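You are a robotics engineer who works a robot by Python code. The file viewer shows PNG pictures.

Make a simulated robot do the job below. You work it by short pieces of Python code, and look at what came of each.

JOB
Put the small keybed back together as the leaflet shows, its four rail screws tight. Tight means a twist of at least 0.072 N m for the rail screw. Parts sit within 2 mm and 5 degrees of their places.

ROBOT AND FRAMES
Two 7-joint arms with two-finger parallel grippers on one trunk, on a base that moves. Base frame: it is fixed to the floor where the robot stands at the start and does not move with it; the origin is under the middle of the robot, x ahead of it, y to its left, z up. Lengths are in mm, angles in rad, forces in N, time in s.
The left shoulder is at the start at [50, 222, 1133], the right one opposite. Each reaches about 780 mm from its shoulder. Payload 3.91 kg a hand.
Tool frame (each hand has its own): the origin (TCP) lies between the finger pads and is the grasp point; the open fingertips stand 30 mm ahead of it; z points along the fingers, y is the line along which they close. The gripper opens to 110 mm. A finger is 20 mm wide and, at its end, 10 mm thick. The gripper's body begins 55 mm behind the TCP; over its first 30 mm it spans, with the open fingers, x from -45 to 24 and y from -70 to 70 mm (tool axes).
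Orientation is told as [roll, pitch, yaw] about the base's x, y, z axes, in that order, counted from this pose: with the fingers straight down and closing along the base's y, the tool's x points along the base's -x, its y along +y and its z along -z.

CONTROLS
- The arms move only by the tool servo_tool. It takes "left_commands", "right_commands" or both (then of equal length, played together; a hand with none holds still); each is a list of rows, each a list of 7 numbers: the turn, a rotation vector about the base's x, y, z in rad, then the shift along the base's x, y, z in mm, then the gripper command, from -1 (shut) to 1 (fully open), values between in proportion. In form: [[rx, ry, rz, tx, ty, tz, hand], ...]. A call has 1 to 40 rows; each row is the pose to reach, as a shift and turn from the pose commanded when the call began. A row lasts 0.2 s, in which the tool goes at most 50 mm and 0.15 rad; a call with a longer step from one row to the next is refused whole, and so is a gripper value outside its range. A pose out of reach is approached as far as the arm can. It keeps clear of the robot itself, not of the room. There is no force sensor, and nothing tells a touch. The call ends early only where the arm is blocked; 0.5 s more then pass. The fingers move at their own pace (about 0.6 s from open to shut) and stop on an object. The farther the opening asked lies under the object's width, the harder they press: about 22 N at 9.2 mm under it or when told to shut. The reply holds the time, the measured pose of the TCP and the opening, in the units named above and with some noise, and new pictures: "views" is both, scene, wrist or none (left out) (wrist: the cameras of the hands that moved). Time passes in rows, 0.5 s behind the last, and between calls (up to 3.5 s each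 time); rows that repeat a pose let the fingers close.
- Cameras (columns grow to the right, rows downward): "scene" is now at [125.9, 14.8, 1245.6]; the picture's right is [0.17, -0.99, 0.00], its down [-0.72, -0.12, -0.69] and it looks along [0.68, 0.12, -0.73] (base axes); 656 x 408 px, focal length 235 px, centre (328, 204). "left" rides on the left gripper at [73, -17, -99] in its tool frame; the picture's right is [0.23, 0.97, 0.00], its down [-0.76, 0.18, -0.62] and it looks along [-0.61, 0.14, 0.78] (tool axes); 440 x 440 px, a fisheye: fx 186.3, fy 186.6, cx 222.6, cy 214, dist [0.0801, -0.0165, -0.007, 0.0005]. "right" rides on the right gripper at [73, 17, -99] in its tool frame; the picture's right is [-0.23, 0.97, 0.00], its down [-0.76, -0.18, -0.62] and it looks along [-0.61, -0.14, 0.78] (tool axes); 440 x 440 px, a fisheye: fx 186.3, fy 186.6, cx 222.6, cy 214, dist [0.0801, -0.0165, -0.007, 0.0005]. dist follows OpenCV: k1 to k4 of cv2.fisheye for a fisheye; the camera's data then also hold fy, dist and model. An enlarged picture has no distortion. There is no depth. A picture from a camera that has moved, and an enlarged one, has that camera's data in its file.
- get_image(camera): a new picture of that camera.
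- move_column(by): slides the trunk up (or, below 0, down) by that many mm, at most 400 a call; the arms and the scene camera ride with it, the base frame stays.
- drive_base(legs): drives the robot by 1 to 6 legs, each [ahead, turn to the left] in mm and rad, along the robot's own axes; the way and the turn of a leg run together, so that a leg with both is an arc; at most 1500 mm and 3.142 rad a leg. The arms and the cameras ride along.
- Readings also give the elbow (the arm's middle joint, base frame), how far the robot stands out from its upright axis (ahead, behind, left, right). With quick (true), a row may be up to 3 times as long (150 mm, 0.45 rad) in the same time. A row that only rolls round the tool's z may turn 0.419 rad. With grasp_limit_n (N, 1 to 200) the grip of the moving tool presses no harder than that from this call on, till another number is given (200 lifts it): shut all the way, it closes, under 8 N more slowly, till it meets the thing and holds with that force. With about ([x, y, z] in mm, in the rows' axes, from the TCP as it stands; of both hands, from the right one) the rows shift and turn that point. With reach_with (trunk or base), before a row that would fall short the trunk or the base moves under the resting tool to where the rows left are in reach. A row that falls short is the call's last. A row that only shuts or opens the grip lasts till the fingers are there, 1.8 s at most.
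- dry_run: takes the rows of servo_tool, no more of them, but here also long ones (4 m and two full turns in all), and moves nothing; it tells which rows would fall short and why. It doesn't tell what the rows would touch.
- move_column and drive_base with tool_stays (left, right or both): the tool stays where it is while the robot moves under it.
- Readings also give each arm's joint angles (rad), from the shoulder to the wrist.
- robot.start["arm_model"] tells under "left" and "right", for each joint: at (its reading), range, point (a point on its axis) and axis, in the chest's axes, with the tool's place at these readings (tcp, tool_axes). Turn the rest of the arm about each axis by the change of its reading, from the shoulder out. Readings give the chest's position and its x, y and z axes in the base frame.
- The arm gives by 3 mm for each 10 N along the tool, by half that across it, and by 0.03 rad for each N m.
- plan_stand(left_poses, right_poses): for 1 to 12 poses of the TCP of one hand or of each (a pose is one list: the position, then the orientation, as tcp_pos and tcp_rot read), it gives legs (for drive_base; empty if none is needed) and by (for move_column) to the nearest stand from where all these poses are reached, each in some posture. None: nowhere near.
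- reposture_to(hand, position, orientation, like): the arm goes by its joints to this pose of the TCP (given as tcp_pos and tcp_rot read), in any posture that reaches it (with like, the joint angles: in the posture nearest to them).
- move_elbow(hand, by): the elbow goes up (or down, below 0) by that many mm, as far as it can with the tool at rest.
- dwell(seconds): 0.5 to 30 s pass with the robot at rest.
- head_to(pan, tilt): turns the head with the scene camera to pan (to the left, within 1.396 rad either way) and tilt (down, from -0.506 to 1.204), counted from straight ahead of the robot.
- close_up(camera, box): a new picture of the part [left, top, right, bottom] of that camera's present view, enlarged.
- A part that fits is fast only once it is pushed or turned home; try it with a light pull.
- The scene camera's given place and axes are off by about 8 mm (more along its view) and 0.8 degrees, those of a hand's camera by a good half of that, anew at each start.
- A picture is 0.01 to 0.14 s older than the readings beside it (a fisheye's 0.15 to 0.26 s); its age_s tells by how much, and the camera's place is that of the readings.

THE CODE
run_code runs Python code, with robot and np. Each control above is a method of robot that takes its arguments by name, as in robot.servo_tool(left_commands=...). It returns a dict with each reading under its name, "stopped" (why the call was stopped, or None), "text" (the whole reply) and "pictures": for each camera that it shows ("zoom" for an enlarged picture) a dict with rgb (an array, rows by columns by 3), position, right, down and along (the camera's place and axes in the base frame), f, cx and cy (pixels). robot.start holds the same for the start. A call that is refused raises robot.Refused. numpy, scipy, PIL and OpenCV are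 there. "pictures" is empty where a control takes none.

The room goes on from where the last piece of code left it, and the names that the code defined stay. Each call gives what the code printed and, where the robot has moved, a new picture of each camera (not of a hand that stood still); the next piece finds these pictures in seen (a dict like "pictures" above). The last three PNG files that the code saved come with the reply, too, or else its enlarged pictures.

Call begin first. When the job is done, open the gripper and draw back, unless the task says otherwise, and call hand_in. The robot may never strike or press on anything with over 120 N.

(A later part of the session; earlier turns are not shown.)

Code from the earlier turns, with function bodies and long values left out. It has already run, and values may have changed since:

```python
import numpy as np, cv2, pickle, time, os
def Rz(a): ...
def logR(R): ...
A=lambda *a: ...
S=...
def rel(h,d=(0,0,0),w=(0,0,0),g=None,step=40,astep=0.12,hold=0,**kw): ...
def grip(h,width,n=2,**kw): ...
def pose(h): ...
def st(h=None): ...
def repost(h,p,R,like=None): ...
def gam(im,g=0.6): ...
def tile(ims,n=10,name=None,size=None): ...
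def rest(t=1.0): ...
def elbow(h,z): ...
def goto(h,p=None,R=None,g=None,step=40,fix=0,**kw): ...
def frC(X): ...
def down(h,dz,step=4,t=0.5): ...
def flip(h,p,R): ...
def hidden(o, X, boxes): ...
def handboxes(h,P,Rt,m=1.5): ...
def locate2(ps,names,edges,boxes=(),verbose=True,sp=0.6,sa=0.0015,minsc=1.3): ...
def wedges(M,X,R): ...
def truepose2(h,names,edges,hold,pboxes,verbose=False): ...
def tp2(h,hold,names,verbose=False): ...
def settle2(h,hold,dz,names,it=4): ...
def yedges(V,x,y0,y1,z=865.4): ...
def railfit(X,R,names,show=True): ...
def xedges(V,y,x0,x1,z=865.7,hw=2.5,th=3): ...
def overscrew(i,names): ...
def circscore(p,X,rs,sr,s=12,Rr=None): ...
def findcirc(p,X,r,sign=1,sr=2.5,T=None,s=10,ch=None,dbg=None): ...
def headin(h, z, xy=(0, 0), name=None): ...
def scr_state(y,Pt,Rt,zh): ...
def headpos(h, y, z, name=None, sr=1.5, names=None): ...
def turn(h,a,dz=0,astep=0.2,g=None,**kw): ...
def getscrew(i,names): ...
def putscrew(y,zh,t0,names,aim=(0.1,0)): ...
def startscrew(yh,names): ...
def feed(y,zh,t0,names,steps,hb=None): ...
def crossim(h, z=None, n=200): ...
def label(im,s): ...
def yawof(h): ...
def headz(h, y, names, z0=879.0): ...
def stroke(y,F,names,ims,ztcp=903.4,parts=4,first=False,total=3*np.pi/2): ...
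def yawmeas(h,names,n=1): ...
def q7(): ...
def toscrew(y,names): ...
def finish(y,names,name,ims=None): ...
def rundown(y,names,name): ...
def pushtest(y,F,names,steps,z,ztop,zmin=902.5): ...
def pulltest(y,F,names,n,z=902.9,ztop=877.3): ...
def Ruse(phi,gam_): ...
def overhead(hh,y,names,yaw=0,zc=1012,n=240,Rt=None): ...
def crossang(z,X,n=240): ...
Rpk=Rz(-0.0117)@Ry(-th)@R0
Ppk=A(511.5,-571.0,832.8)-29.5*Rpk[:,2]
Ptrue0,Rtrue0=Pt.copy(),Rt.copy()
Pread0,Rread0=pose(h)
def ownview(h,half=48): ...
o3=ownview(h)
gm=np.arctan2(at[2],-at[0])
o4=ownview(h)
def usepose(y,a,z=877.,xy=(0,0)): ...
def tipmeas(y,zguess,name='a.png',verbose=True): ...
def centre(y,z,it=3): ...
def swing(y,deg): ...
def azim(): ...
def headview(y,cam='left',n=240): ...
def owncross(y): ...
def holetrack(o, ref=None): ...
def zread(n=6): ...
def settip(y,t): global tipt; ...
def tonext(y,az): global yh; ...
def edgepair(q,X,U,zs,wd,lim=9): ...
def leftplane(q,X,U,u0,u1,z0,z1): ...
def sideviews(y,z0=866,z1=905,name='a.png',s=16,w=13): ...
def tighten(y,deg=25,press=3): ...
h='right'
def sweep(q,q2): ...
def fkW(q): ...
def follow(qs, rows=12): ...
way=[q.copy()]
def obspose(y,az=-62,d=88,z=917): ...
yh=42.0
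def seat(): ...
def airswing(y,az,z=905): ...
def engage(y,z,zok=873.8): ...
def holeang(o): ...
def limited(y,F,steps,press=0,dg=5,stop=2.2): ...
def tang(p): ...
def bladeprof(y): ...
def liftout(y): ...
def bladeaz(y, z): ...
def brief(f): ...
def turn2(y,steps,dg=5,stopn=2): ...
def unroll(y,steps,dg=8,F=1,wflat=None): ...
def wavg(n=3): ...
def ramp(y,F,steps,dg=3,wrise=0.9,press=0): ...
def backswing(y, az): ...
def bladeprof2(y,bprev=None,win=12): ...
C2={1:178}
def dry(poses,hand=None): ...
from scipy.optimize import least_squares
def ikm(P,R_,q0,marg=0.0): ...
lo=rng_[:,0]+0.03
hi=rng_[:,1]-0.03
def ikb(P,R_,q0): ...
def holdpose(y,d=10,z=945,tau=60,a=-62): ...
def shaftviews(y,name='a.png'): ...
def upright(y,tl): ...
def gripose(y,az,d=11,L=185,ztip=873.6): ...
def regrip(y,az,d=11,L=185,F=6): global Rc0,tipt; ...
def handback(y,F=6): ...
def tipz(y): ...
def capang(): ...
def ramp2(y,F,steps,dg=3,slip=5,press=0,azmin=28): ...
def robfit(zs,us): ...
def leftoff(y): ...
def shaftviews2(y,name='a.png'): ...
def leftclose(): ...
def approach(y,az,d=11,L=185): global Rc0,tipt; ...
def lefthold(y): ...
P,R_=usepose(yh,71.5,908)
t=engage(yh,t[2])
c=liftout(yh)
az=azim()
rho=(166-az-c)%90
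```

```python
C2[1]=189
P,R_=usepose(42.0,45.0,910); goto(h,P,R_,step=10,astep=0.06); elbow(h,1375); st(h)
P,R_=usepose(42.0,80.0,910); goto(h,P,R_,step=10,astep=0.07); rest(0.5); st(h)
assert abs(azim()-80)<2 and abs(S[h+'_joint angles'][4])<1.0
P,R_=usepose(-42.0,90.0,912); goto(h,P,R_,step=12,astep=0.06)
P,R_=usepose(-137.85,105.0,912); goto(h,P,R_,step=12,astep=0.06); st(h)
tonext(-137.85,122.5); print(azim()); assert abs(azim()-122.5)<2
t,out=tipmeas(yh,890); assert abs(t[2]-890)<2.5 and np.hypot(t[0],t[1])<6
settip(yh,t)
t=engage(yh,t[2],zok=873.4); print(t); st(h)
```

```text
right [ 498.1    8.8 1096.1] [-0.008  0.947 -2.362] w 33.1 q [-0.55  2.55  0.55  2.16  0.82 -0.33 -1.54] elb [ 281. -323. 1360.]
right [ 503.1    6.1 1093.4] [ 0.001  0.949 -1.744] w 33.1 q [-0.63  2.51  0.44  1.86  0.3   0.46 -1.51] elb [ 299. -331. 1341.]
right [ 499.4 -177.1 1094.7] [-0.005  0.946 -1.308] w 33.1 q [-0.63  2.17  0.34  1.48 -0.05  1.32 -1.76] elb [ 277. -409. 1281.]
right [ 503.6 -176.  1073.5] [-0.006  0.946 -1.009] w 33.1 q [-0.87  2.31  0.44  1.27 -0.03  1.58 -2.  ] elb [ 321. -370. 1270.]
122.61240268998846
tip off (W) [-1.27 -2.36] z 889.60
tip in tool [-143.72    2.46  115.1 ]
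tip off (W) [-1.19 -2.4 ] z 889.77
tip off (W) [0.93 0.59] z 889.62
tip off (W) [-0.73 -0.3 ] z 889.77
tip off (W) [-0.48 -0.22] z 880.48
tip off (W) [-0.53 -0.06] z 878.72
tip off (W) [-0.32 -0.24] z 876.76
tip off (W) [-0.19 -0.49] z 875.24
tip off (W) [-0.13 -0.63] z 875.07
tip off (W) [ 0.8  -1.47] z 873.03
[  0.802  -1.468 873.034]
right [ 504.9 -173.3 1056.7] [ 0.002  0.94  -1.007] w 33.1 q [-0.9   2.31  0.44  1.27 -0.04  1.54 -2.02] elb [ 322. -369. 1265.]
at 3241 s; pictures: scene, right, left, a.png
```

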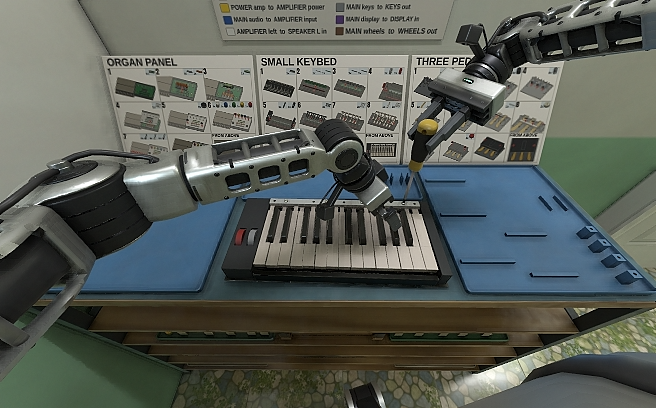

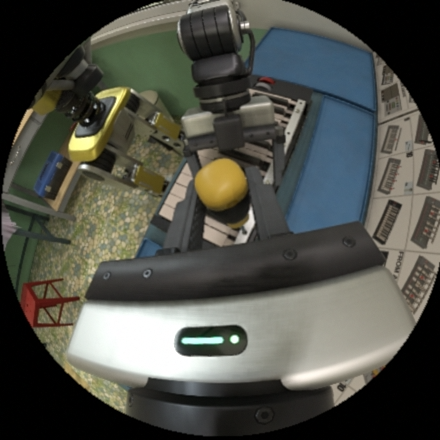

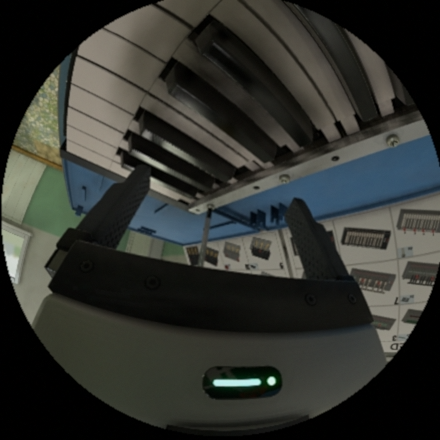

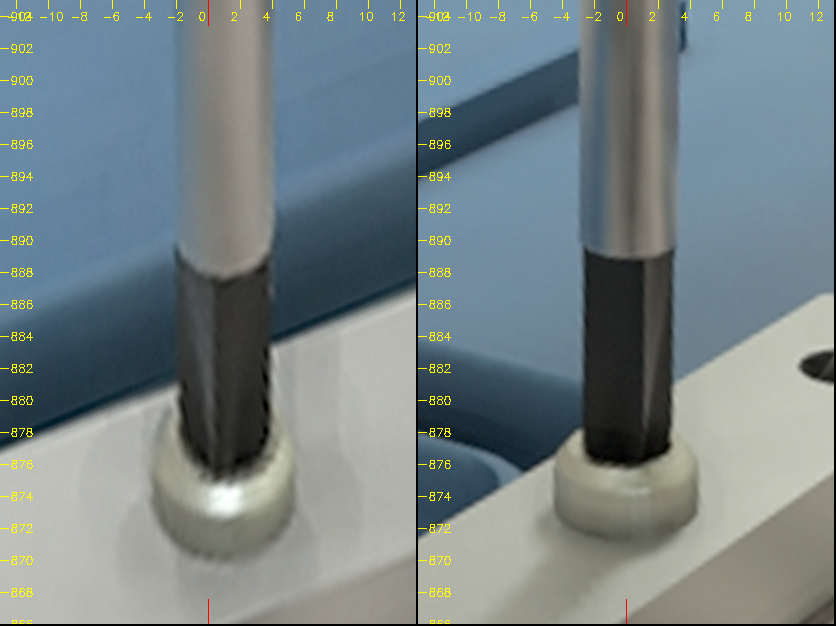

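```python
HIST=[]
def ladder(y,Fs,maxsteps,dg=2.5,azmin=25,press=0,bmax=None):
    i=0; grip(h,0,4,grasp_limit_n=Fs[0]); rest(0.8)
    if press: down(h,press,step=1)
    def meas():
        b,im=bladeprof2(y); cs=[capang() for k in range(2)]; c=cs[0][0]+((cs[1][0]-cs[0][0]+45)%90-45)/2
        return azim(),b,c,im,cs[0][1],cs[0][2]
    a0,b0,c0,im,ci,cc=meas(); ims=[label(im,'az %.0f'%a0)]; own=[label(ci,'start')]; adv=0; n=0
    print('start az %.1f blade %.1f cap %.1f w %.1f'%(a0,b0,c0,S[h+'_width']))
    for k in range(maxsteps):
        swing(y,dg); a,b,c,im,ci,cc=meas(); dc=(c-c0+45)%90-45; z,_=tipz(y); adv+=dg-dc/0.9; n+=1
        print('F %.1f az %.1f blade %.1f (d %.1f) cap %.1f (d %.1f) adv %.1f w %.1f z %.2f'%(Fs[i],a,b,b-b0,c,dc,adv,S[h+'_width'],z),np.round(cc))
        HIST.append((y,Fs[i],a,b,c,S[h+'_width'])); ims.append(label(im,'F%.1f az %.0f'%(Fs[i],a))); own.append(label(ci,'az %.0f'%a)); a0,b0,c0=a,b,c
        if z>874.0 or a-dg<azmin or (bmax and adv>bmax): break
        if dc>0.45*dg:
            i+=1; n=0
            if i==len(Fs): break
            grip(h,0,4,grasp_limit_n=Fs[i]); rest(0.8)
    tile(own[:1]+own[1:][-5:],6,'b.png'); tile(ims[:1]+ims[1:][-5:],3,'a.png')
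ladder(yh,[1,1.5,2,2.5,3],16,press=0.5,bmax=30)
```

```text
start az 122.5 blade 19.8 cap 75.1 w 34.0
F 1.0 az 119.9 blade 17.7 (d -2.2) cap 75.4 (d 0.3) adv 2.2 w 34.0 z 873.35 [202. 206.]
F 1.0 az 117.7 blade 16.6 (d -1.1) cap 76.8 (d 1.4) adv 3.1 w 34.1 z 873.45 [200. 204.]
F 1.5 az 115.3 blade 16.2 (d -0.4) cap 79.1 (d 2.3) adv 3.0 w 34.0 z 873.50 [200. 201.]
F 2.0 az 112.5 blade 16.0 (d -0.2) cap 81.4 (d 2.3) adv 3.0 w 34.0 z 873.50 [200. 201.]
F 2.5 az 110.3 blade 16.2 (d 0.2) cap 83.8 (d 2.3) adv 2.9 w 34.0 z 873.40 [200. 201.]
F 3.0 az 107.5 blade 16.4 (d 0.2) cap 86.2 (d 2.5) adv 2.6 w 33.8 z 873.30 [200. 202.]
at 3260 s; pictures: scene, right, b.png, a.png
```

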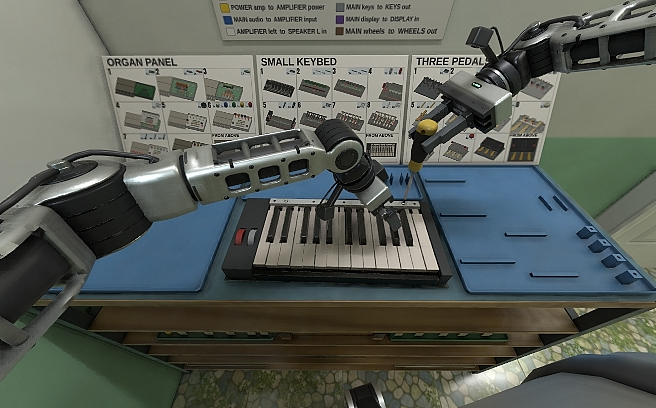

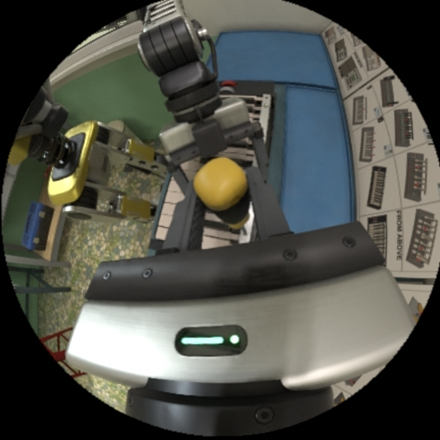

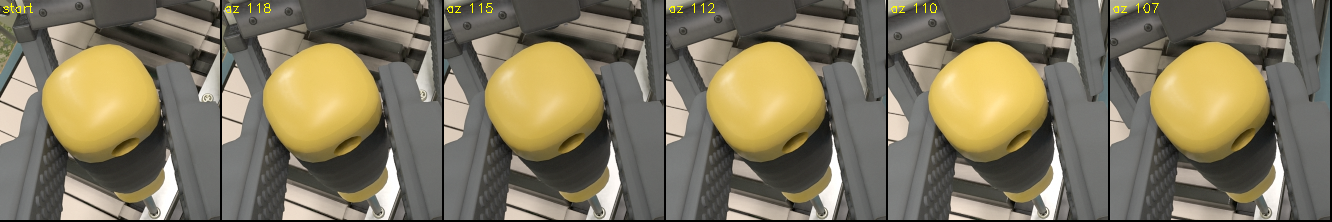

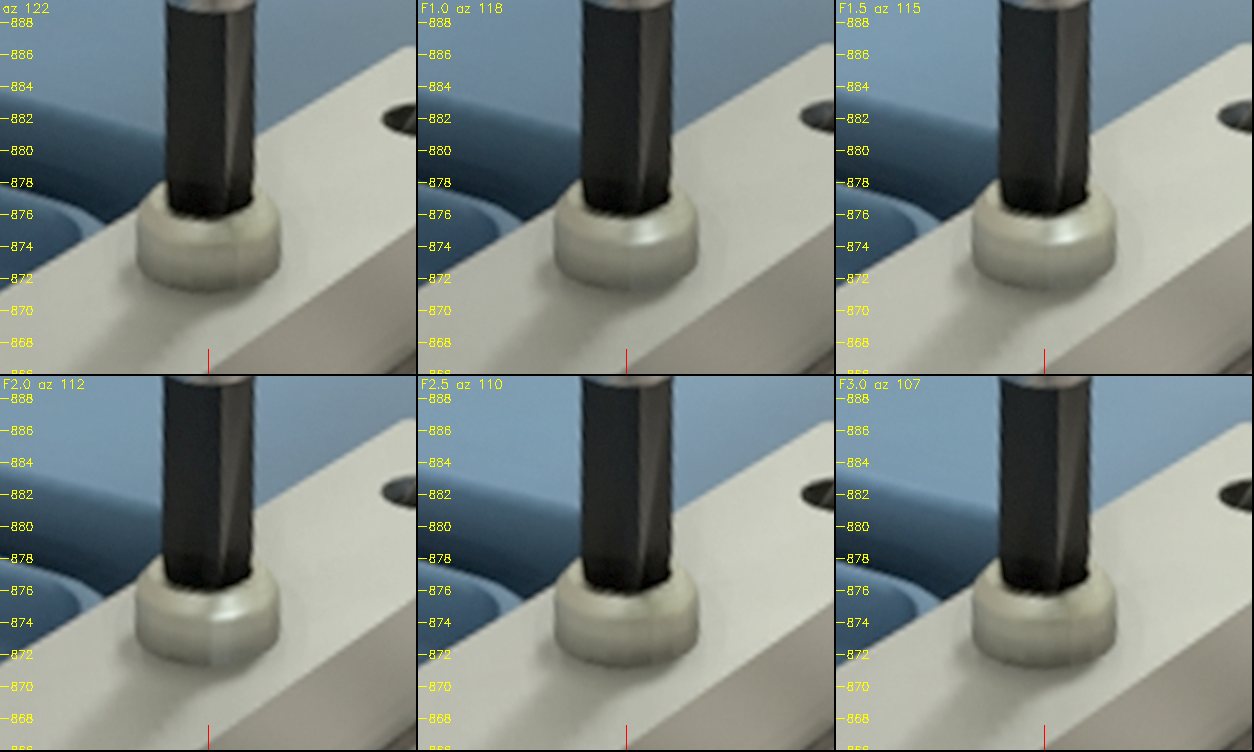

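```python
ladder(yh,[4,5,6],8,dg=2.0,bmax=12)
```

```text
start az 107.5 blade 16.4 cap 86.1 w 33.7
F 4.0 az 105.7 blade 15.3 (d -1.1) cap 86.9 (d 0.8) adv 1.1 w 33.6 z 873.40 [200. 202.]
F 4.0 az 103.5 blade 14.9 (d -0.4) cap 89.6 (d 2.7) adv 0.1 w 33.4 z 873.35 [200. 206.]
F 5.0 az 101.3 blade 14.1 (d -0.8) cap 0.2 (d 0.6) adv 1.5 w 33.3 z 873.35 [200. 206.]
F 5.0 az 99.4 blade 13.2 (d -0.8) cap 1.7 (d 1.5) adv 1.8 w 32.8 z 873.35 [200. 207.]
F 6.0 az 97.7 blade 12.4 (d -0.8) cap 2.4 (d 0.8) adv 3.0 w 32.8 z 873.50 [201. 205.]
F 6.0 az 95.6 blade 10.1 (d -2.3) cap 2.5 (d 0.1) adv 4.9 w 32.8 z 873.45 [200. 205.]
F 6.0 az 93.5 blade 8.2 (d -1.9) cap 2.8 (d 0.3) adv 6.6 w 32.8 z 873.30 [201. 206.]
F 6.0 az 91.7 blade 7.0 (d -1.2) cap 3.8 (d 1.0) adv 7.5 w 33.0 z 873.45 [200. 207.]
at 3276 s; pictures: scene, right, b.png, a.png
```

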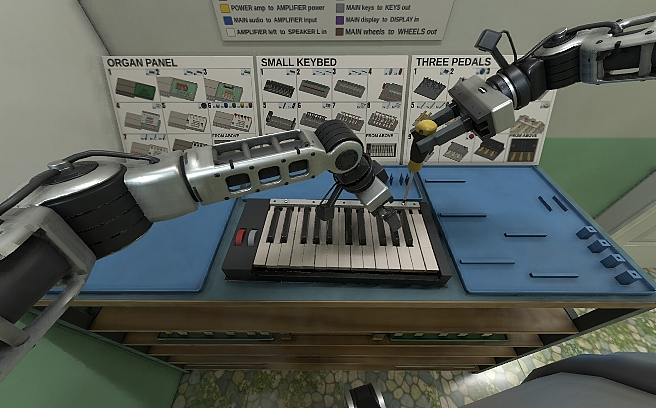

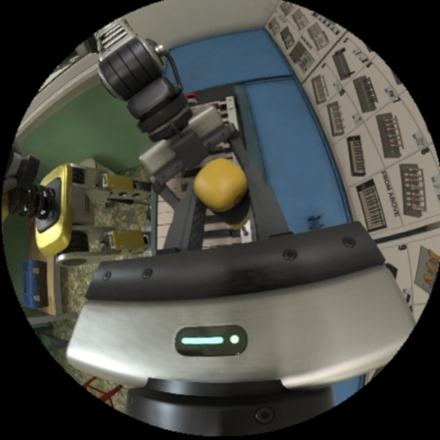

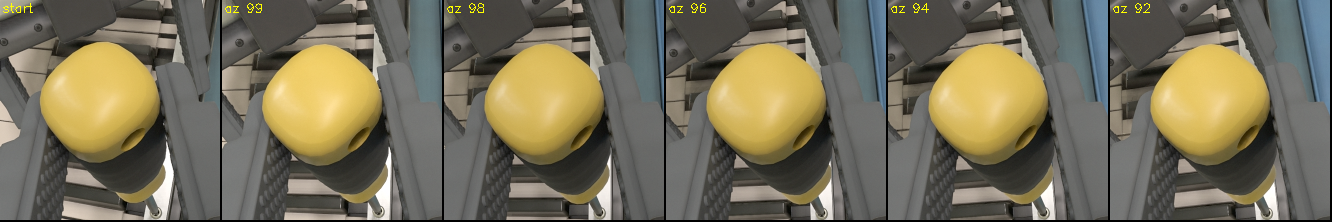

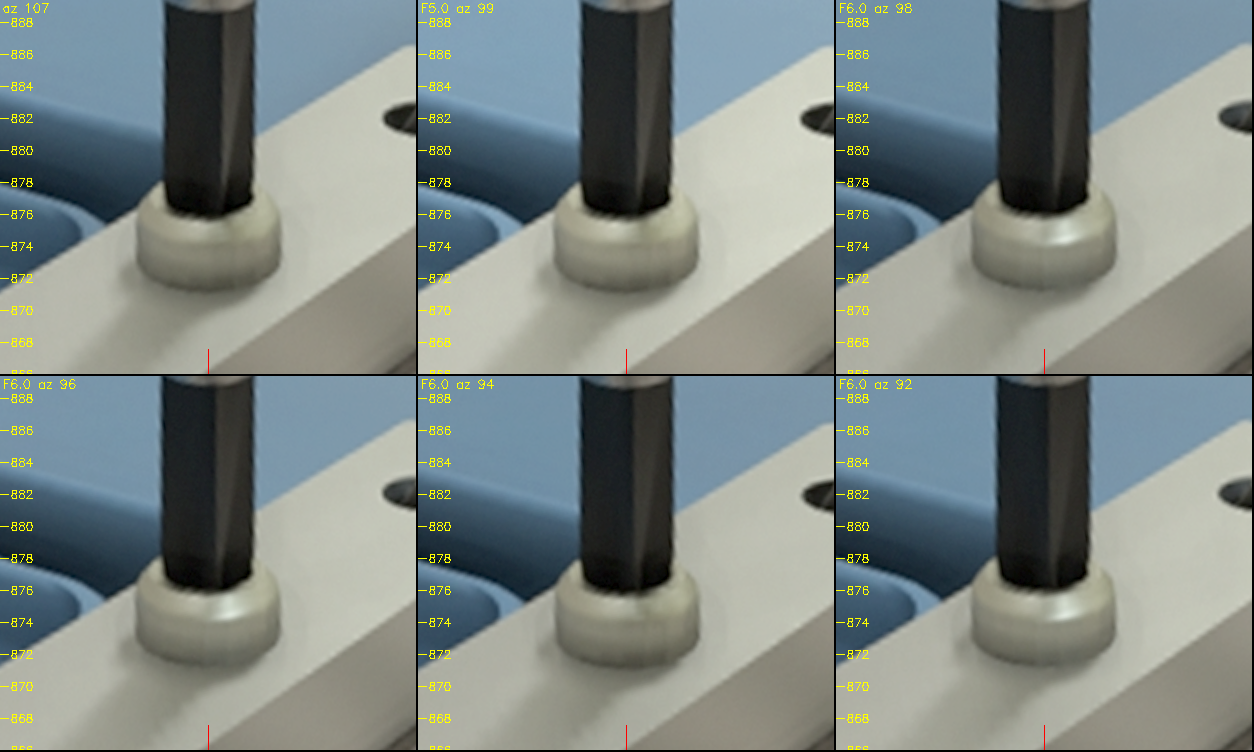

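```python
grip(h,0,4,grasp_limit_n=15); rest(1.0); print('w at 15 N',S[h+'_width'])
res=ramp2(yh,3,4,dg=2.0,slip=4,azmin=40)
```

```text
w at 15 N 32.6
F 3 start az 92.1 blade 6.8 cap 3.4 w 33.30 z 873.45 [200.4 206.5]
  az 89.4 blade 6.6 cap 5.0 (d 1.6, sum 1.6) w 33.50 z 873.30 [200.9 205.8] [-0.5   2.08  0.18  1.71 -0.07  0.96 -1.66]
  az 87.7 blade 5.7 cap 6.1 (d 1.1, sum 2.7) w 33.70 z 873.45 [200.5 207. ] [-0.46  2.08  0.15  1.74 -0.08  0.92 -1.63]
  az 85.7 blade 4.9 cap 7.7 (d 1.6, sum 4.3) w 33.90 z 873.45 [200.4 209. ] [-0.44  2.07  0.13  1.76 -0.08  0.89 -1.6 ]
slip
at 3285 s; pictures: scene, right, b.png, a.png
```

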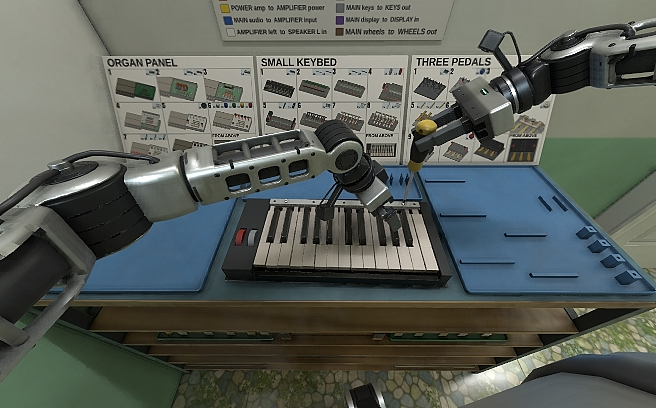

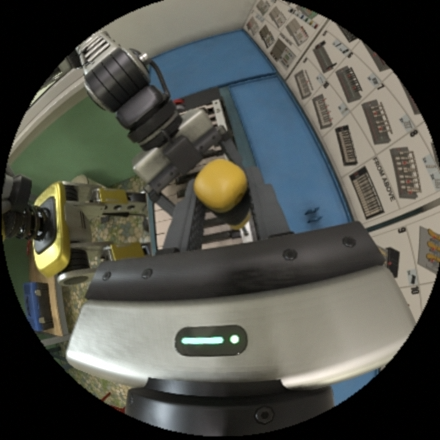

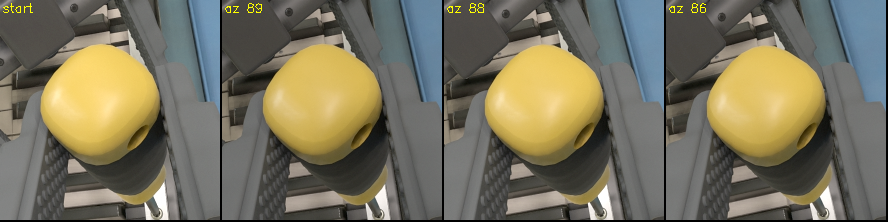

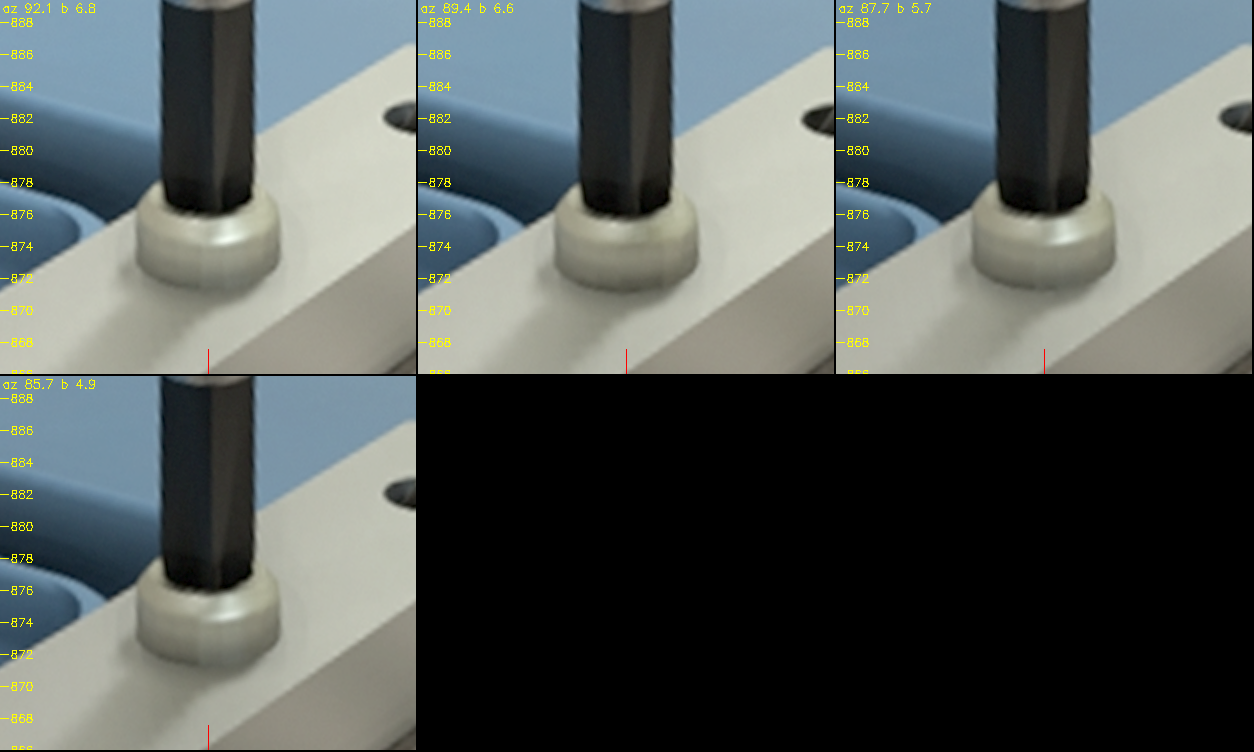

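```python
lefthold(yh)
grip(h,52,4); a0=azim(); print(a0)
P,R_=gripose(yh,a0+1,56); goto(h,P,R_,step=6,astep=0.04); st(h); assert np.linalg.norm(pose(h)[0]-P)<4
for a in (100,112,123):
    P,R_=gripose(yh,a,56,192.6); goto(h,P,R_,step=6,astep=0.05); st(h); assert abs(azim()-a)<2.5
approach(yh,123,d=16.3,L=192.6); o=ownview(h); print(holeang(o)); tile([gam(o['rgb'],0.8),gam(o3['rgb'],0.8),gam(o4['rgb'],0.8)],3,'b.png')
```

```text
scene [ 0.2   0.05 -0.1  -0.32 -0.45 -0.52 -0.75] slope -0.0141
left [-0.03 -0.12] slope -0.0011
tilt [-0.012  0.021] deg 1.40
scene [0.58 0.63 0.68 0.43 0.38 0.9  0.85] slope 0.0047
left [0.05 0.65] slope 0.0065
tilt [-0.006 -0.002] deg 0.38
every row is in reach
left [ 498.8 -157.9  950.7] [-0.001 -1.053 -1.084] w 40.5 q [ 1.22 -0.13 -1.49  1.24  1.16 -0.52  0.05] elb [ 275.  237. 1052.]
shaft off mid-plane [-2.1  -2.18 -2.15  3.87 -2.25 -2.25 -2.3 ] 6
shaft off mid-plane [-0.03 -0.1  -1.3  -0.18 -0.18 -0.2  -0.23] 6
left w 5.9
86.01801814921585
right [ 499.  -222.  1057.4] [-0.002  0.944 -1.624] w 51.8 q [-0.36  2.    0.04  1.66 -0.14  1.05 -1.64] elb [ 230. -451. 1261.]
right [ 511.8 -217.4 1065.9] [-0.004  0.948 -1.395] w 51.8 q [-0.64  2.1   0.26  1.44 -0.07  1.31 -1.8 ] elb [ 268. -423. 1262.]
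right [ 521.8 -217.3 1066.8] [-0.001  0.946 -1.193] w 51.8 q [-0.84  2.22  0.38  1.22 -0.03  1.53 -1.96] elb [ 303. -397. 1262.]
right [ 532.2 -210.4 1065.1] [-0.001  0.95  -0.989] w 51.8 q [-1.01  2.34  0.47  1.   -0.02  1.75 -2.09] elb [ 336. -358. 1250.]
right [ 509.9 -179.3 1066.4] [ 0.004  0.955 -0.987] w 51.8 q [-0.92  2.32  0.46  1.21 -0.03  1.61 -2.03] elb [ 323. -367. 1262.]
[201.742 251.434]
at 3315 s; pictures: scene, right, left, a.png, b.png
```

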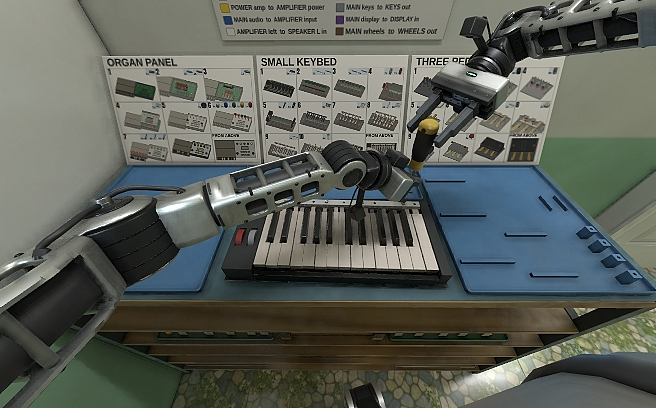

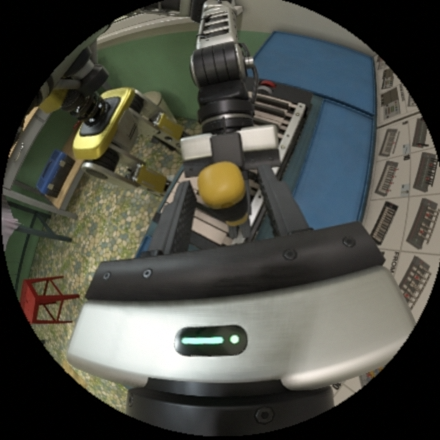

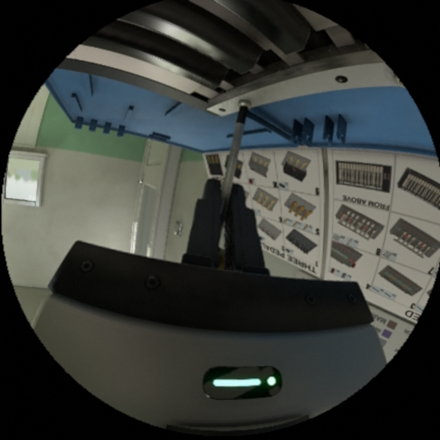

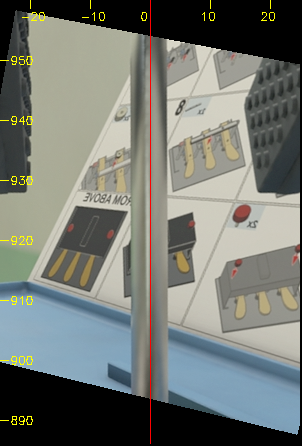

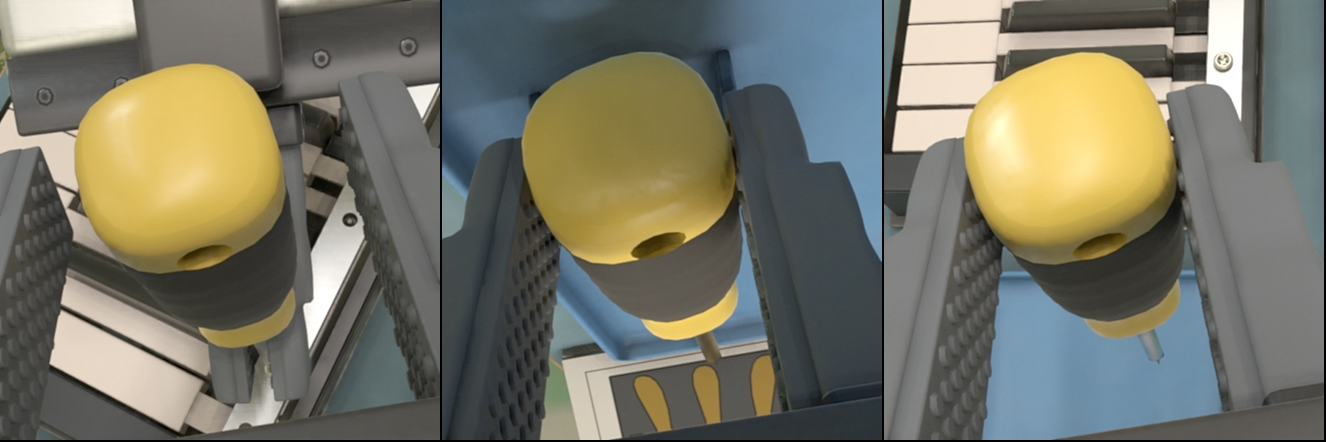

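```python
P,R_=gripose(yh,120,17.8,192.6); P=P-R_[:,1]*0.7; goto(h,P,R_,step=3,astep=0.04); rest(0.8); st(h)
Rc0=np.eye(3); tipt=R_.T@(frC(A(0,yh,873.4))-P)
handback(yh,F=8)
c=liftout(yh); az=azim(); rho=(166-az-c)%90; print('rho',rho); C2[3]=90+c
t,out=tipmeas(yh,904); settip(yh,t)
o=ownview(h); print(holeang(o)); tile([gam(o['rgb'],0.8),gam(o3['rgb'],0.8),gam(o4['rgb'],0.8)],3,'a.png'); print(C2)
```

```text
right [ 510.  -178.5 1066.2] [ 0.004  0.937 -1.047] w 51.8 q [-0.88  2.29  0.44  1.26 -0.04  1.54 -1.99] elb [ 319. -375. 1268.]
right w 33.1
cross 44 az 120.1 width 32.7
rho 1.8876398790042686
tip off (W) [ 0.47 -1.37] z 904.26
tip in tool [-147.36   -0.79  126.26]
[211.788 246.805]
{1: 189, 0: 196, 3: 134, 2: 188}
at 3338 s; pictures: scene, right, left, b.png, a.png
```

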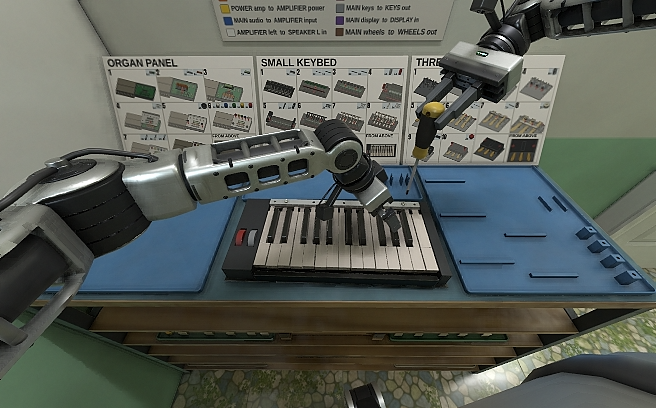

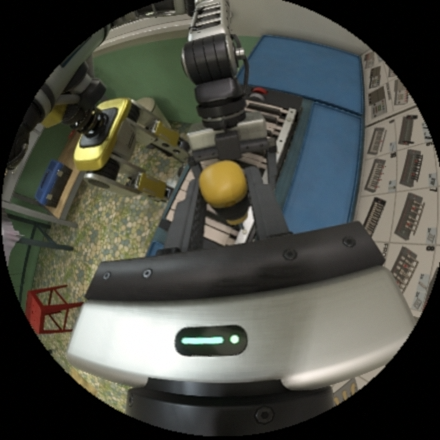

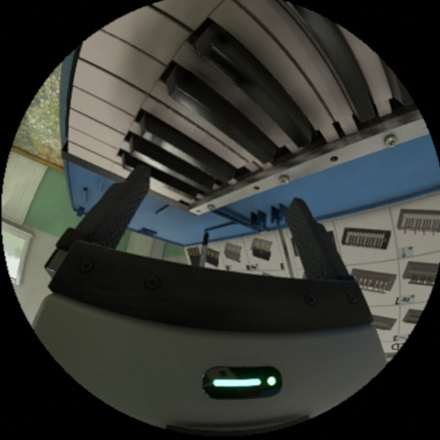

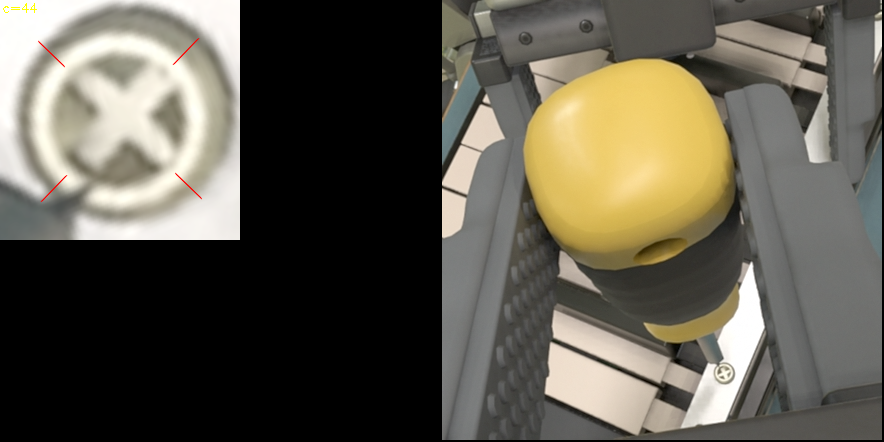

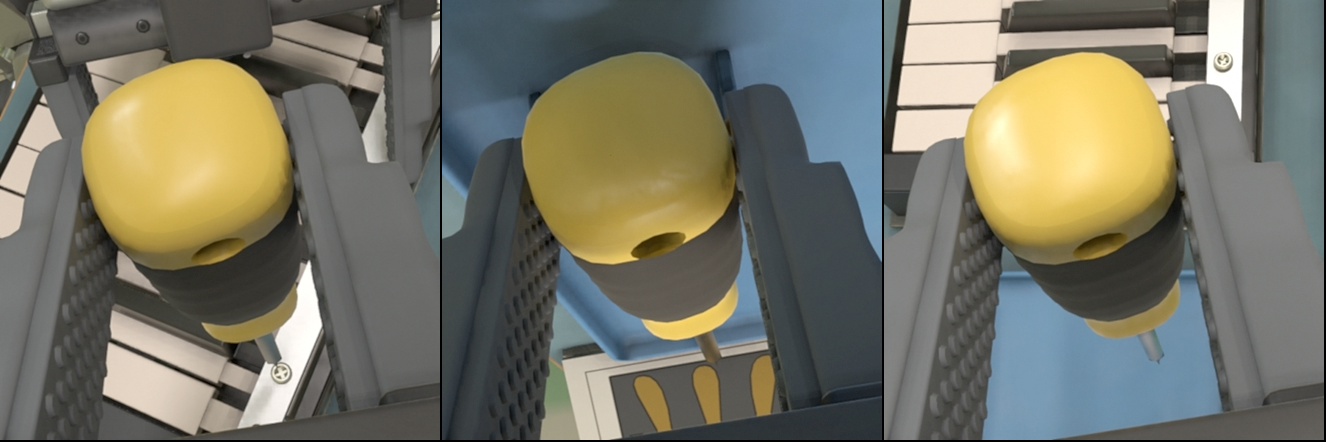

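```python
P,R_=obspose(-137.85); goto('left',P+A(0,0,50),R_,step=15)
P,R_=obspose(137.85); goto('left',P+A(-30,60,110),R_,step=25); st('left')
rel(h,[0,0,50],step=15); st(h)
for n in ('follow','sweep','repost','flip'): brief(globals()[n])
print(np.round(way,2)); print(Pread0,Ptrue0,Ppk)
```

```text
left [ 439.   249.4 1027.1] [ 0.    -0.525 -1.079] w 110.0 q [ 1.45  0.83 -1.3   1.7   1.76 -1.3  -0.48] elb [ 152.  480. 1135.]
right [ 509.8 -178.9 1147.2] [ 0.     0.943 -1.044] w 32.8 q [-0.76  2.34  0.44  1.19  0.    1.68 -1.88] elb [ 305. -368. 1297.]
follow (qs, rows=12) 
 qs get_iter extended_a for_iter ->qb; 
 np array + NULL|self S h '_joint angles' + binary_sub call1 ->qa; np array + NULL|self range + NULL 7 call1 get_iter i build_list get_iter for_iter ->i, qb; i binary_sub pop_jump_i qa, i binary_sub jump_forwa qb, i binary_sub list_appen jump_backw:to L2 end_for ->i; call1 ->qb; 
 int + NULL max + NULL 3 np ceil + NULL|self np abs + NULL|self qb, qa - call1 sum + NULL|self call0 0.09 / call1 call2 call1 ->n; fkW + NULL qa call1 unpack_seq ->P0, Ra; build_list ->R; 
 range + NULL 1 n 1 + call2 get_iter for_iter ->i; 
 fkW + NULL qa, qb qa - i * n / + call1 unpack_seq ->P, R_; R append + NULL|self list + NULL logR + NULL R_, Ra T @ call1 call1 list + NULL P, P0 - call1 + G h binary_sub build_list + call1 jump_backw:to L6 
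 end_for 
 n 40 bool(<=) pop_jump_i  raise_vara servo + NULL h R call2 ->r; rest + NULL 0.5 call1 st + NULL h call1 
 r get + NULL|self 'stopped' call1 to_bool pop_jump_i np abs + NULL|self np array + NULL|self S h '_joint angles' + binary_sub call1 qb - call1 4 None binary_sli max + NULL|self call0 0.7 bool(>) pop_jump_i extended_a jump_backw:to L1 print + NULL 'off the path' call1 return_con 
 end_for 
 return_con ->i; reraise 

sweep (q, q2) 
 build_list ->T; 
 np linspace + NULL|self 0 1 13 call3 get_iter for_iter ->s_; 
 fk + NULL h q, q2 q - s_ * + call2 unpack_seq ->P, R_; Rc P @ c0 + ->P; Rc R_ @ ->R_, T; append + NULL|self np r_ P, P R_ tipt @ + build_tupl binary_sub call1 jump_backw:to L1 
 end_for 
 np array + NULL|self T call1 round + NULL|self call0 return_val 

repost (h, p, R, like=None) 
 like pop_jump_i build_map jump_forwa 'like' like get_iter x build_list get_iter for_iter ->x; float + NULL x call1 list_appen jump_backw:to L2 end_for ->x; build_map ->kw; 
 upd + NULL robot reposture_to () h toB + NULL p call1 get_iter x build_list get_iter for_iter ->x; float + NULL x call1 list_appen jump_backw:to L5 end_for ->x; R2rpy + NULL RW R @ call1 get_iter x build_list get_iter for_iter ->x; float + NULL x call1 list_appen jump_backw:to L7 end_for ->x; ('hand', 'position', 'orientation') build_cons kw dict_merge call1 call1 return_val ->x; reraise ->x; reraise ->x; reraise 

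flip (h, p, R) 
 goto + NULL h, p R call3 np array + NULL|self S h '_joint angles' + binary_sub call1 ->q, q; copy + NULL|self call0 ->q2, q2; 4 binary_sub q 4 binary_sub 0 bool(<) pop_jump_i np pi jump_forwa np pi unary_nega += ->; q 5 binary_sub unary_nega q2 5 ->; q2 6 binary_sub q 6 binary_sub 0 bool(<) pop_jump_i np pi jump_forwa np pi unary_nega += ->; 
 repost + NULL h, p R, q2 ('like',) call4 st + NULL h call1 return_con 

[[ 0.86  1.68 -0.56  1.73  1.95 -0.96  2.83]
 [ 0.86  1.68 -0.56  1.73  1.95 -0.96  1.6 ]
 [ 0.86  1.68 -0.56  1.73  1.95  0.55  1.6 ]
 [ 0.86  1.68 -0.56  1.73  0.9   0.55  1.1 ]
 [ 0.86  1.68 -0.56  1.73 -0.2   0.55  0.5 ]
 [ 0.86  1.68 -0.56  1.73 -1.19  0.55  0.  ]
 [ 0.86  1.68 -0.56  1.73 -1.19  0.95 -0.31]]
[ 496.353 -571.237  857.8  ] [ 497.053 -570.301  858.382] [ 495.868 -570.817  857.817]
at 3344 s; pictures: scene, right, left
```

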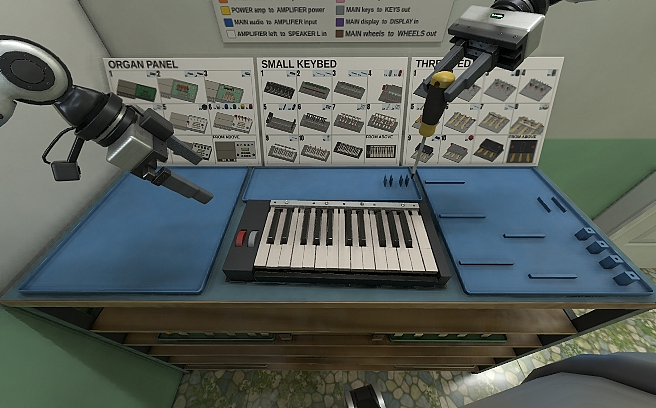

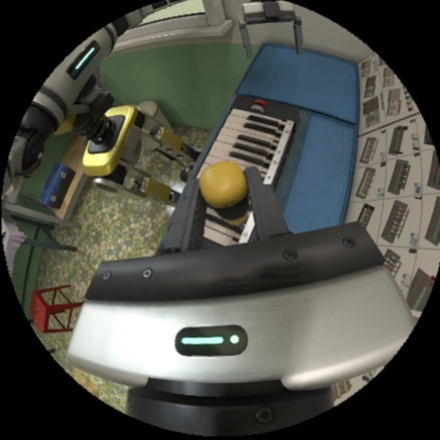

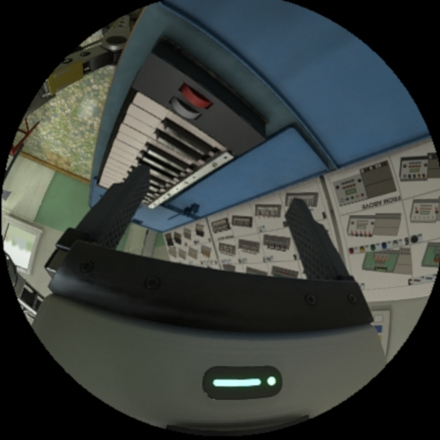

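```python
Pf=A(560,-330,1150)
goto(h,A(540,-290,1150),Ruse(np.radians(90),gm),step=20,astep=0.08); st(h)
goto(h,Pf,Ruse(np.radians(70),gm),step=20,astep=0.08); st(h)
elbow(h,1200); st(h)
goto(h,Pf,Ruse(np.radians(50),gm),step=20,astep=0.08); st(h)
elbow(h,1176); st(h)
goto(h,Pf,Ruse(np.radians(35),gm),step=20,astep=0.08); st(h)
```

```text
right [ 541.1 -291.  1150.1] [-0.003  0.944 -1.585] w 32.8 q [-0.5   2.09  0.24  1.17 -0.09  1.5  -1.63] elb [ 250. -431. 1278.]
right [ 559.6 -328.5 1149.6] [ 0.009  0.947 -1.905] w 32.8 q [-0.27  2.01  0.05  1.25 -0.15  1.26 -1.45] elb [ 220. -452. 1275.]
right [ 559.5 -328.8 1149.4] [ 0.006  0.947 -1.908] w 32.8 q [-0.59  1.77  0.74  1.25 -0.58  1.36 -1.19] elb [ 225. -473. 1210.]
right [ 559.7 -331.4 1150.6] [ 0.001  0.947 -2.269] w 32.8 q [-0.39  1.57  0.74  1.55 -1.01  1.16 -0.67] elb [ 192. -491. 1159.]
right [ 559.7 -331.5 1150.5] [ 0.     0.947 -2.269] w 32.8 q [-0.39  1.57  0.74  1.55 -1.01  1.16 -0.67] elb [ 192. -491. 1159.]
right [ 558.5 -330.  1150.4] [-0.002  0.943 -2.53 ] w 32.8 q [-0.36  1.48  0.79  1.74 -1.36  1.1  -0.26] elb [ 182. -493. 1138.]
at 3351 s; pictures: scene, right
```

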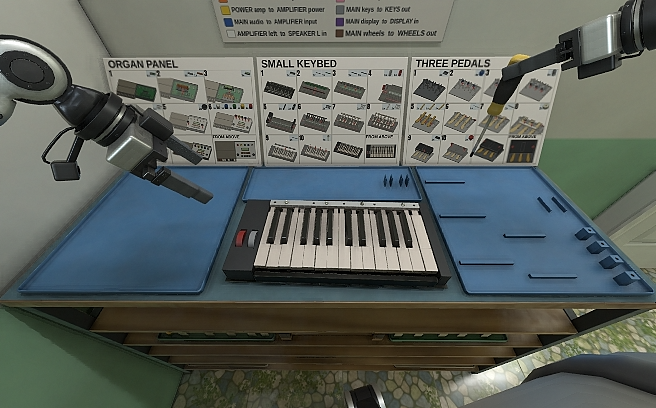

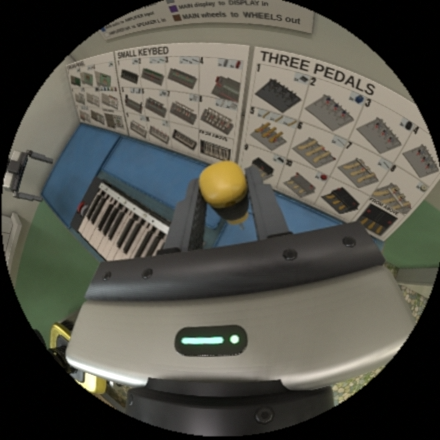

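```python
q=np.array(S[h+'_joint angles'])
def ikn(P,R_,q0,wt=0.02):
    def f(x):
        p,Rq=fkW(x)[:2]; return np.r_[(p-P)/100,logR(Rq@R_.T),wt*(x-q0)]
    s=least_squares(f,np.clip(q0,lo+1e-3,hi-1e-3),bounds=(lo,hi),diff_step=1e-4,max_nfev=200); return s.x,np.linalg.norm(s.fun[:6])
for P in (A(480,-400,1105),Ppk+A(0,0,150),Ppk+A(0,0,60),Ppk):
    for q0 in ([0.99,1.72,-1.58,1.33,-1.08,0.49,2.75],[-0.36,1.48,-0.1,1.4,-1.08,0.49,2.6]):
        x,e=ikn(P,Rpk,np.array(q0)); print(P.round(),x.round(2),round(e,4))
```

```text
[ 480. -400. 1105.] [ 0.17  2.54 -0.65  1.95 -0.54  0.51  2.97] 0.0513
[ 480. -400. 1105.] [ 0.17  2.54 -0.65  1.95 -0.54  0.51  2.97] 0.0513
[ 496. -571. 1008.] [ 1.    1.88 -1.17  1.43 -1.27  0.9   2.92] 0.0005
[ 496. -571. 1008.] [ 0.25  2.06 -0.88  1.42 -0.67  0.61  2.64] 0.0007
[ 496. -571.  918.] [ 1.    1.8  -1.43  1.39 -1.2   0.64  2.85] 0.0003
[ 496. -571.  918.] [-0.74  1.19  0.86  1.39 -1.73  1.05  2.91] 0.0008
[ 496. -571.  858.] [ 0.99  1.7  -1.59  1.31 -1.07  0.48  2.75] 0.0
[ 496. -571.  858.] [-0.04  1.78 -0.82  1.31 -0.55  0.35  2.44] 0.0017
at 3351 s; pictures: none, as the robot has not moved
```

```python
Ru=pose(h)[1]
from scipy.spatial.transform import Rotation as Rot
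def rollpath(Ra,Rb,sgn,n=8):
    za,zb=Ra[:,2],Rb[:,2]; w=np.cross(za,zb); w=w/np.linalg.norm(w)*np.arccos(za@zb)
    Rm=Rot.from_rotvec(w).as_matrix()@Ra; th=np.arctan2(Rb[:,0]@Rm[:,1],Rb[:,0]@Rm[:,0]); th=th%(2*np.pi) if sgn>0 else th%(2*np.pi)-2*np.pi
    return [Rot.from_rotvec(w*s).as_matrix()@Ra@Rz(th*s) for s in np.linspace(0,1,n+1)[1:]],th
q=np.array(S[h+'_joint angles']); q2=q.copy(); q2[6]+=0.1; sg=np.sign(logR(fkW(q)[1].T@fkW(q2)[1])[2]); print('q7 sign',sg)
Rs,th=rollpath(Ru,Rpk,sg); print(th)
Pa=pose(h)[0]; Pb=A(490,-520,1080)
poses=[(Pa+(Pb-Pa)*min(1,(i+1)/4),R_) for i,R_ in enumerate(Rs)]+[(Ppk+A(0,0,z),Rpk) for z in (150,100,60,30,0)]
for P,R_ in poses: print(P.round(),(P+R_@tipt).round(),(P+R_@A(73,17,-99)).round())
r=dry(poses)
```

```text
q7 sign 1.0
3.6130851056228055
[ 541. -377. 1133.] [ 520. -319.  949.] [ 533. -437. 1242.]
[ 524. -425. 1115.] [ 495. -316.  957.] [ 513. -506. 1209.]
[ 507. -472. 1098.] [ 498. -323.  975.] [ 481. -567. 1173.]
[ 490. -520. 1080.] [ 523. -350.  993.] [ 439. -616. 1139.]
[ 490. -520. 1080.] [ 578. -357. 1023.] [ 411. -604. 1127.]
[ 490. -520. 1080.] [ 631. -392. 1044.] [ 388. -577. 1121.]
[ 490. -520. 1080.] [ 669. -451. 1053.] [ 375. -541. 1120.]
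[ 490. -520. 1080.] [ 682. -523. 1051.] [ 376. -502. 1125.]
[ 496. -571. 1008.] [ 688. -574.  979.] [ 382. -552. 1053.]
[ 496. -571.  958.] [ 688. -574.  929.] [ 382. -552. 1003.]
[ 496. -571.  918.] [ 688. -574.  889.] [ 382. -552.  963.]
[ 496. -571.  888.] [ 688. -574.  859.] [ 382. -552.  933.]
[ 496. -571.  858.] [ 688. -574.  829.] [ 382. -552.  903.]
right hand would fall short: row 7, 8, 9, 10, 11, 12, 13 (row 7: joint 7 at its end (1 is at the shoulder); short by 0.0 mm and 0.716 rad; another posture of the arm reaches the last pose; with reach_with the robot looks for a place from which the rows are in reach)
at 3351 s; pictures: scene
```

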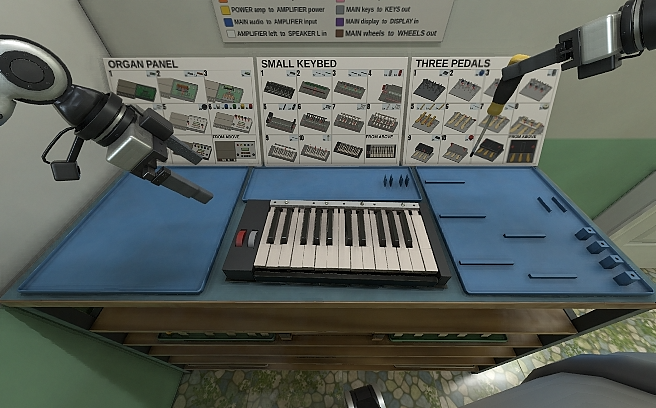

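```python
q=np.array(S[h+'_joint angles']); print(q)
W2=[np.r_[q[:4],w] for w in [(q[4],0.45,q[6]),(q[4],-0.5,q[6]),(-0.25,-0.55,q[6]),(0.85,-0.55,q[6]),(1.8,-0.6,q[6]),(1.8,-1.05,q[6])]]
qa=q
for qb in W2:
    T=np.array([np.r_[fkW(qa+(qb-qa)*s)[0],fkW(qa+(qb-qa)*s)[0]+fkW(qa+(qb-qa)*s)[1]@tipt,fkW(qa+(qb-qa)*s)[0]+fkW(qa+(qb-qa)*s)[1]@A(73,17,-99)] for s in np.linspace(0,1,9)])
    print(qb[4:].round(2),'end',T[-1].round(),'max x',T[:,[0,3]].max().round(),'min z',T[:,[2,5]].min().round()); qa=qb
```

```text
[-0.356  1.482  0.792  1.74  -1.356  1.096 -0.255]
[-1.36  0.45 -0.26] end [ 604. -332. 1262.  720. -282. 1115.  521. -388. 1336.] max x 720.0 min z 957.0
[-1.36 -0.5  -0.26] end [ 546. -396. 1413.  734. -347. 1426.  436. -440. 1377.] max x 762.0 min z 1115.0
[-0.25 -0.55 -0.26] end [ 595. -458. 1352.  753. -350. 1386.  493. -509. 1304.] max x 753.0 min z 1352.0
[ 0.85 -0.55 -0.26] end [ 623. -414. 1263.  747. -298. 1358.  525. -461. 1203.] max x 755.0 min z 1263.0
[ 1.8  -0.6  -0.26] end [ 599. -327. 1235.  725. -253. 1363.  496. -366. 1176.] max x 747.0 min z 1234.0
[ 1.8  -1.05 -0.26] end [ 563. -325. 1158.  717. -219. 1212.  453. -381. 1151.] max x 729.0 min z 1158.0
at 3351 s; pictures: none, as the robot has not moved
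```

```python
follow([[None]*4+list(W2[0][4:])])
q=np.array(S[h+'_joint angles']); q2=q.copy(); q2[5]=-0.5; P,R_=fkW(q2)[:2]; print(q2,P.round())
repost(h,P,R_,like=q2); st(h)
```

```text
right [ 603.2 -332.9 1262.4] [ 1.567  1.524 -1.118] w 32.8 q [-0.28  1.48  0.72  1.74 -1.38  0.46 -0.24] elb [ 186. -491. 1134.]
[-0.276  1.475  0.721  1.74  -1.381 -0.5   -0.236] [ 544. -395. 1415.]
Traceback (most recent call last):
  File "code317", line 3, in <module>
    repost(h,P,R_,like=q2); st(h)
    ~~~~~~^^^^^^^^^^^^^^^^
Refused: it found no way there; nothing moved
at 3354 s; pictures: scene, right
```

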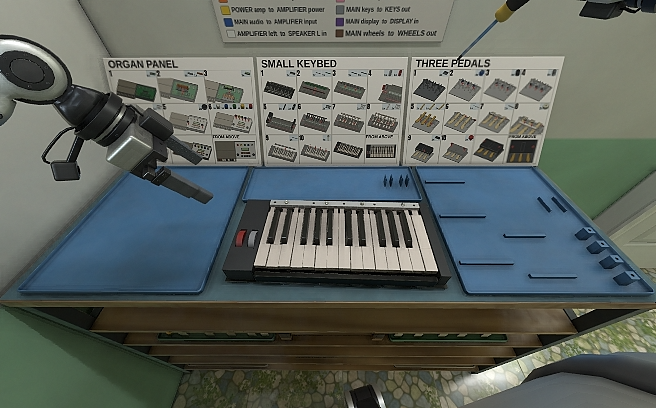

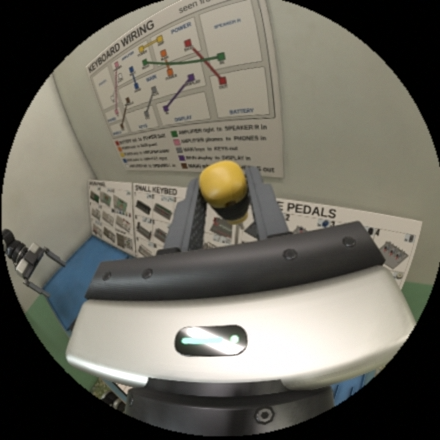

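```python
follow([[None]*4+[None,-0.5,None]])
```

```text
right [ 544.4 -395.1 1414.4] [-3.084  0.627  0.304] w 32.8 q [ 0.26  1.31  0.35  1.74 -1.51 -0.32 -0.26] elb [ 208. -479. 1093.]
at 3357 s; pictures: scene, right
```

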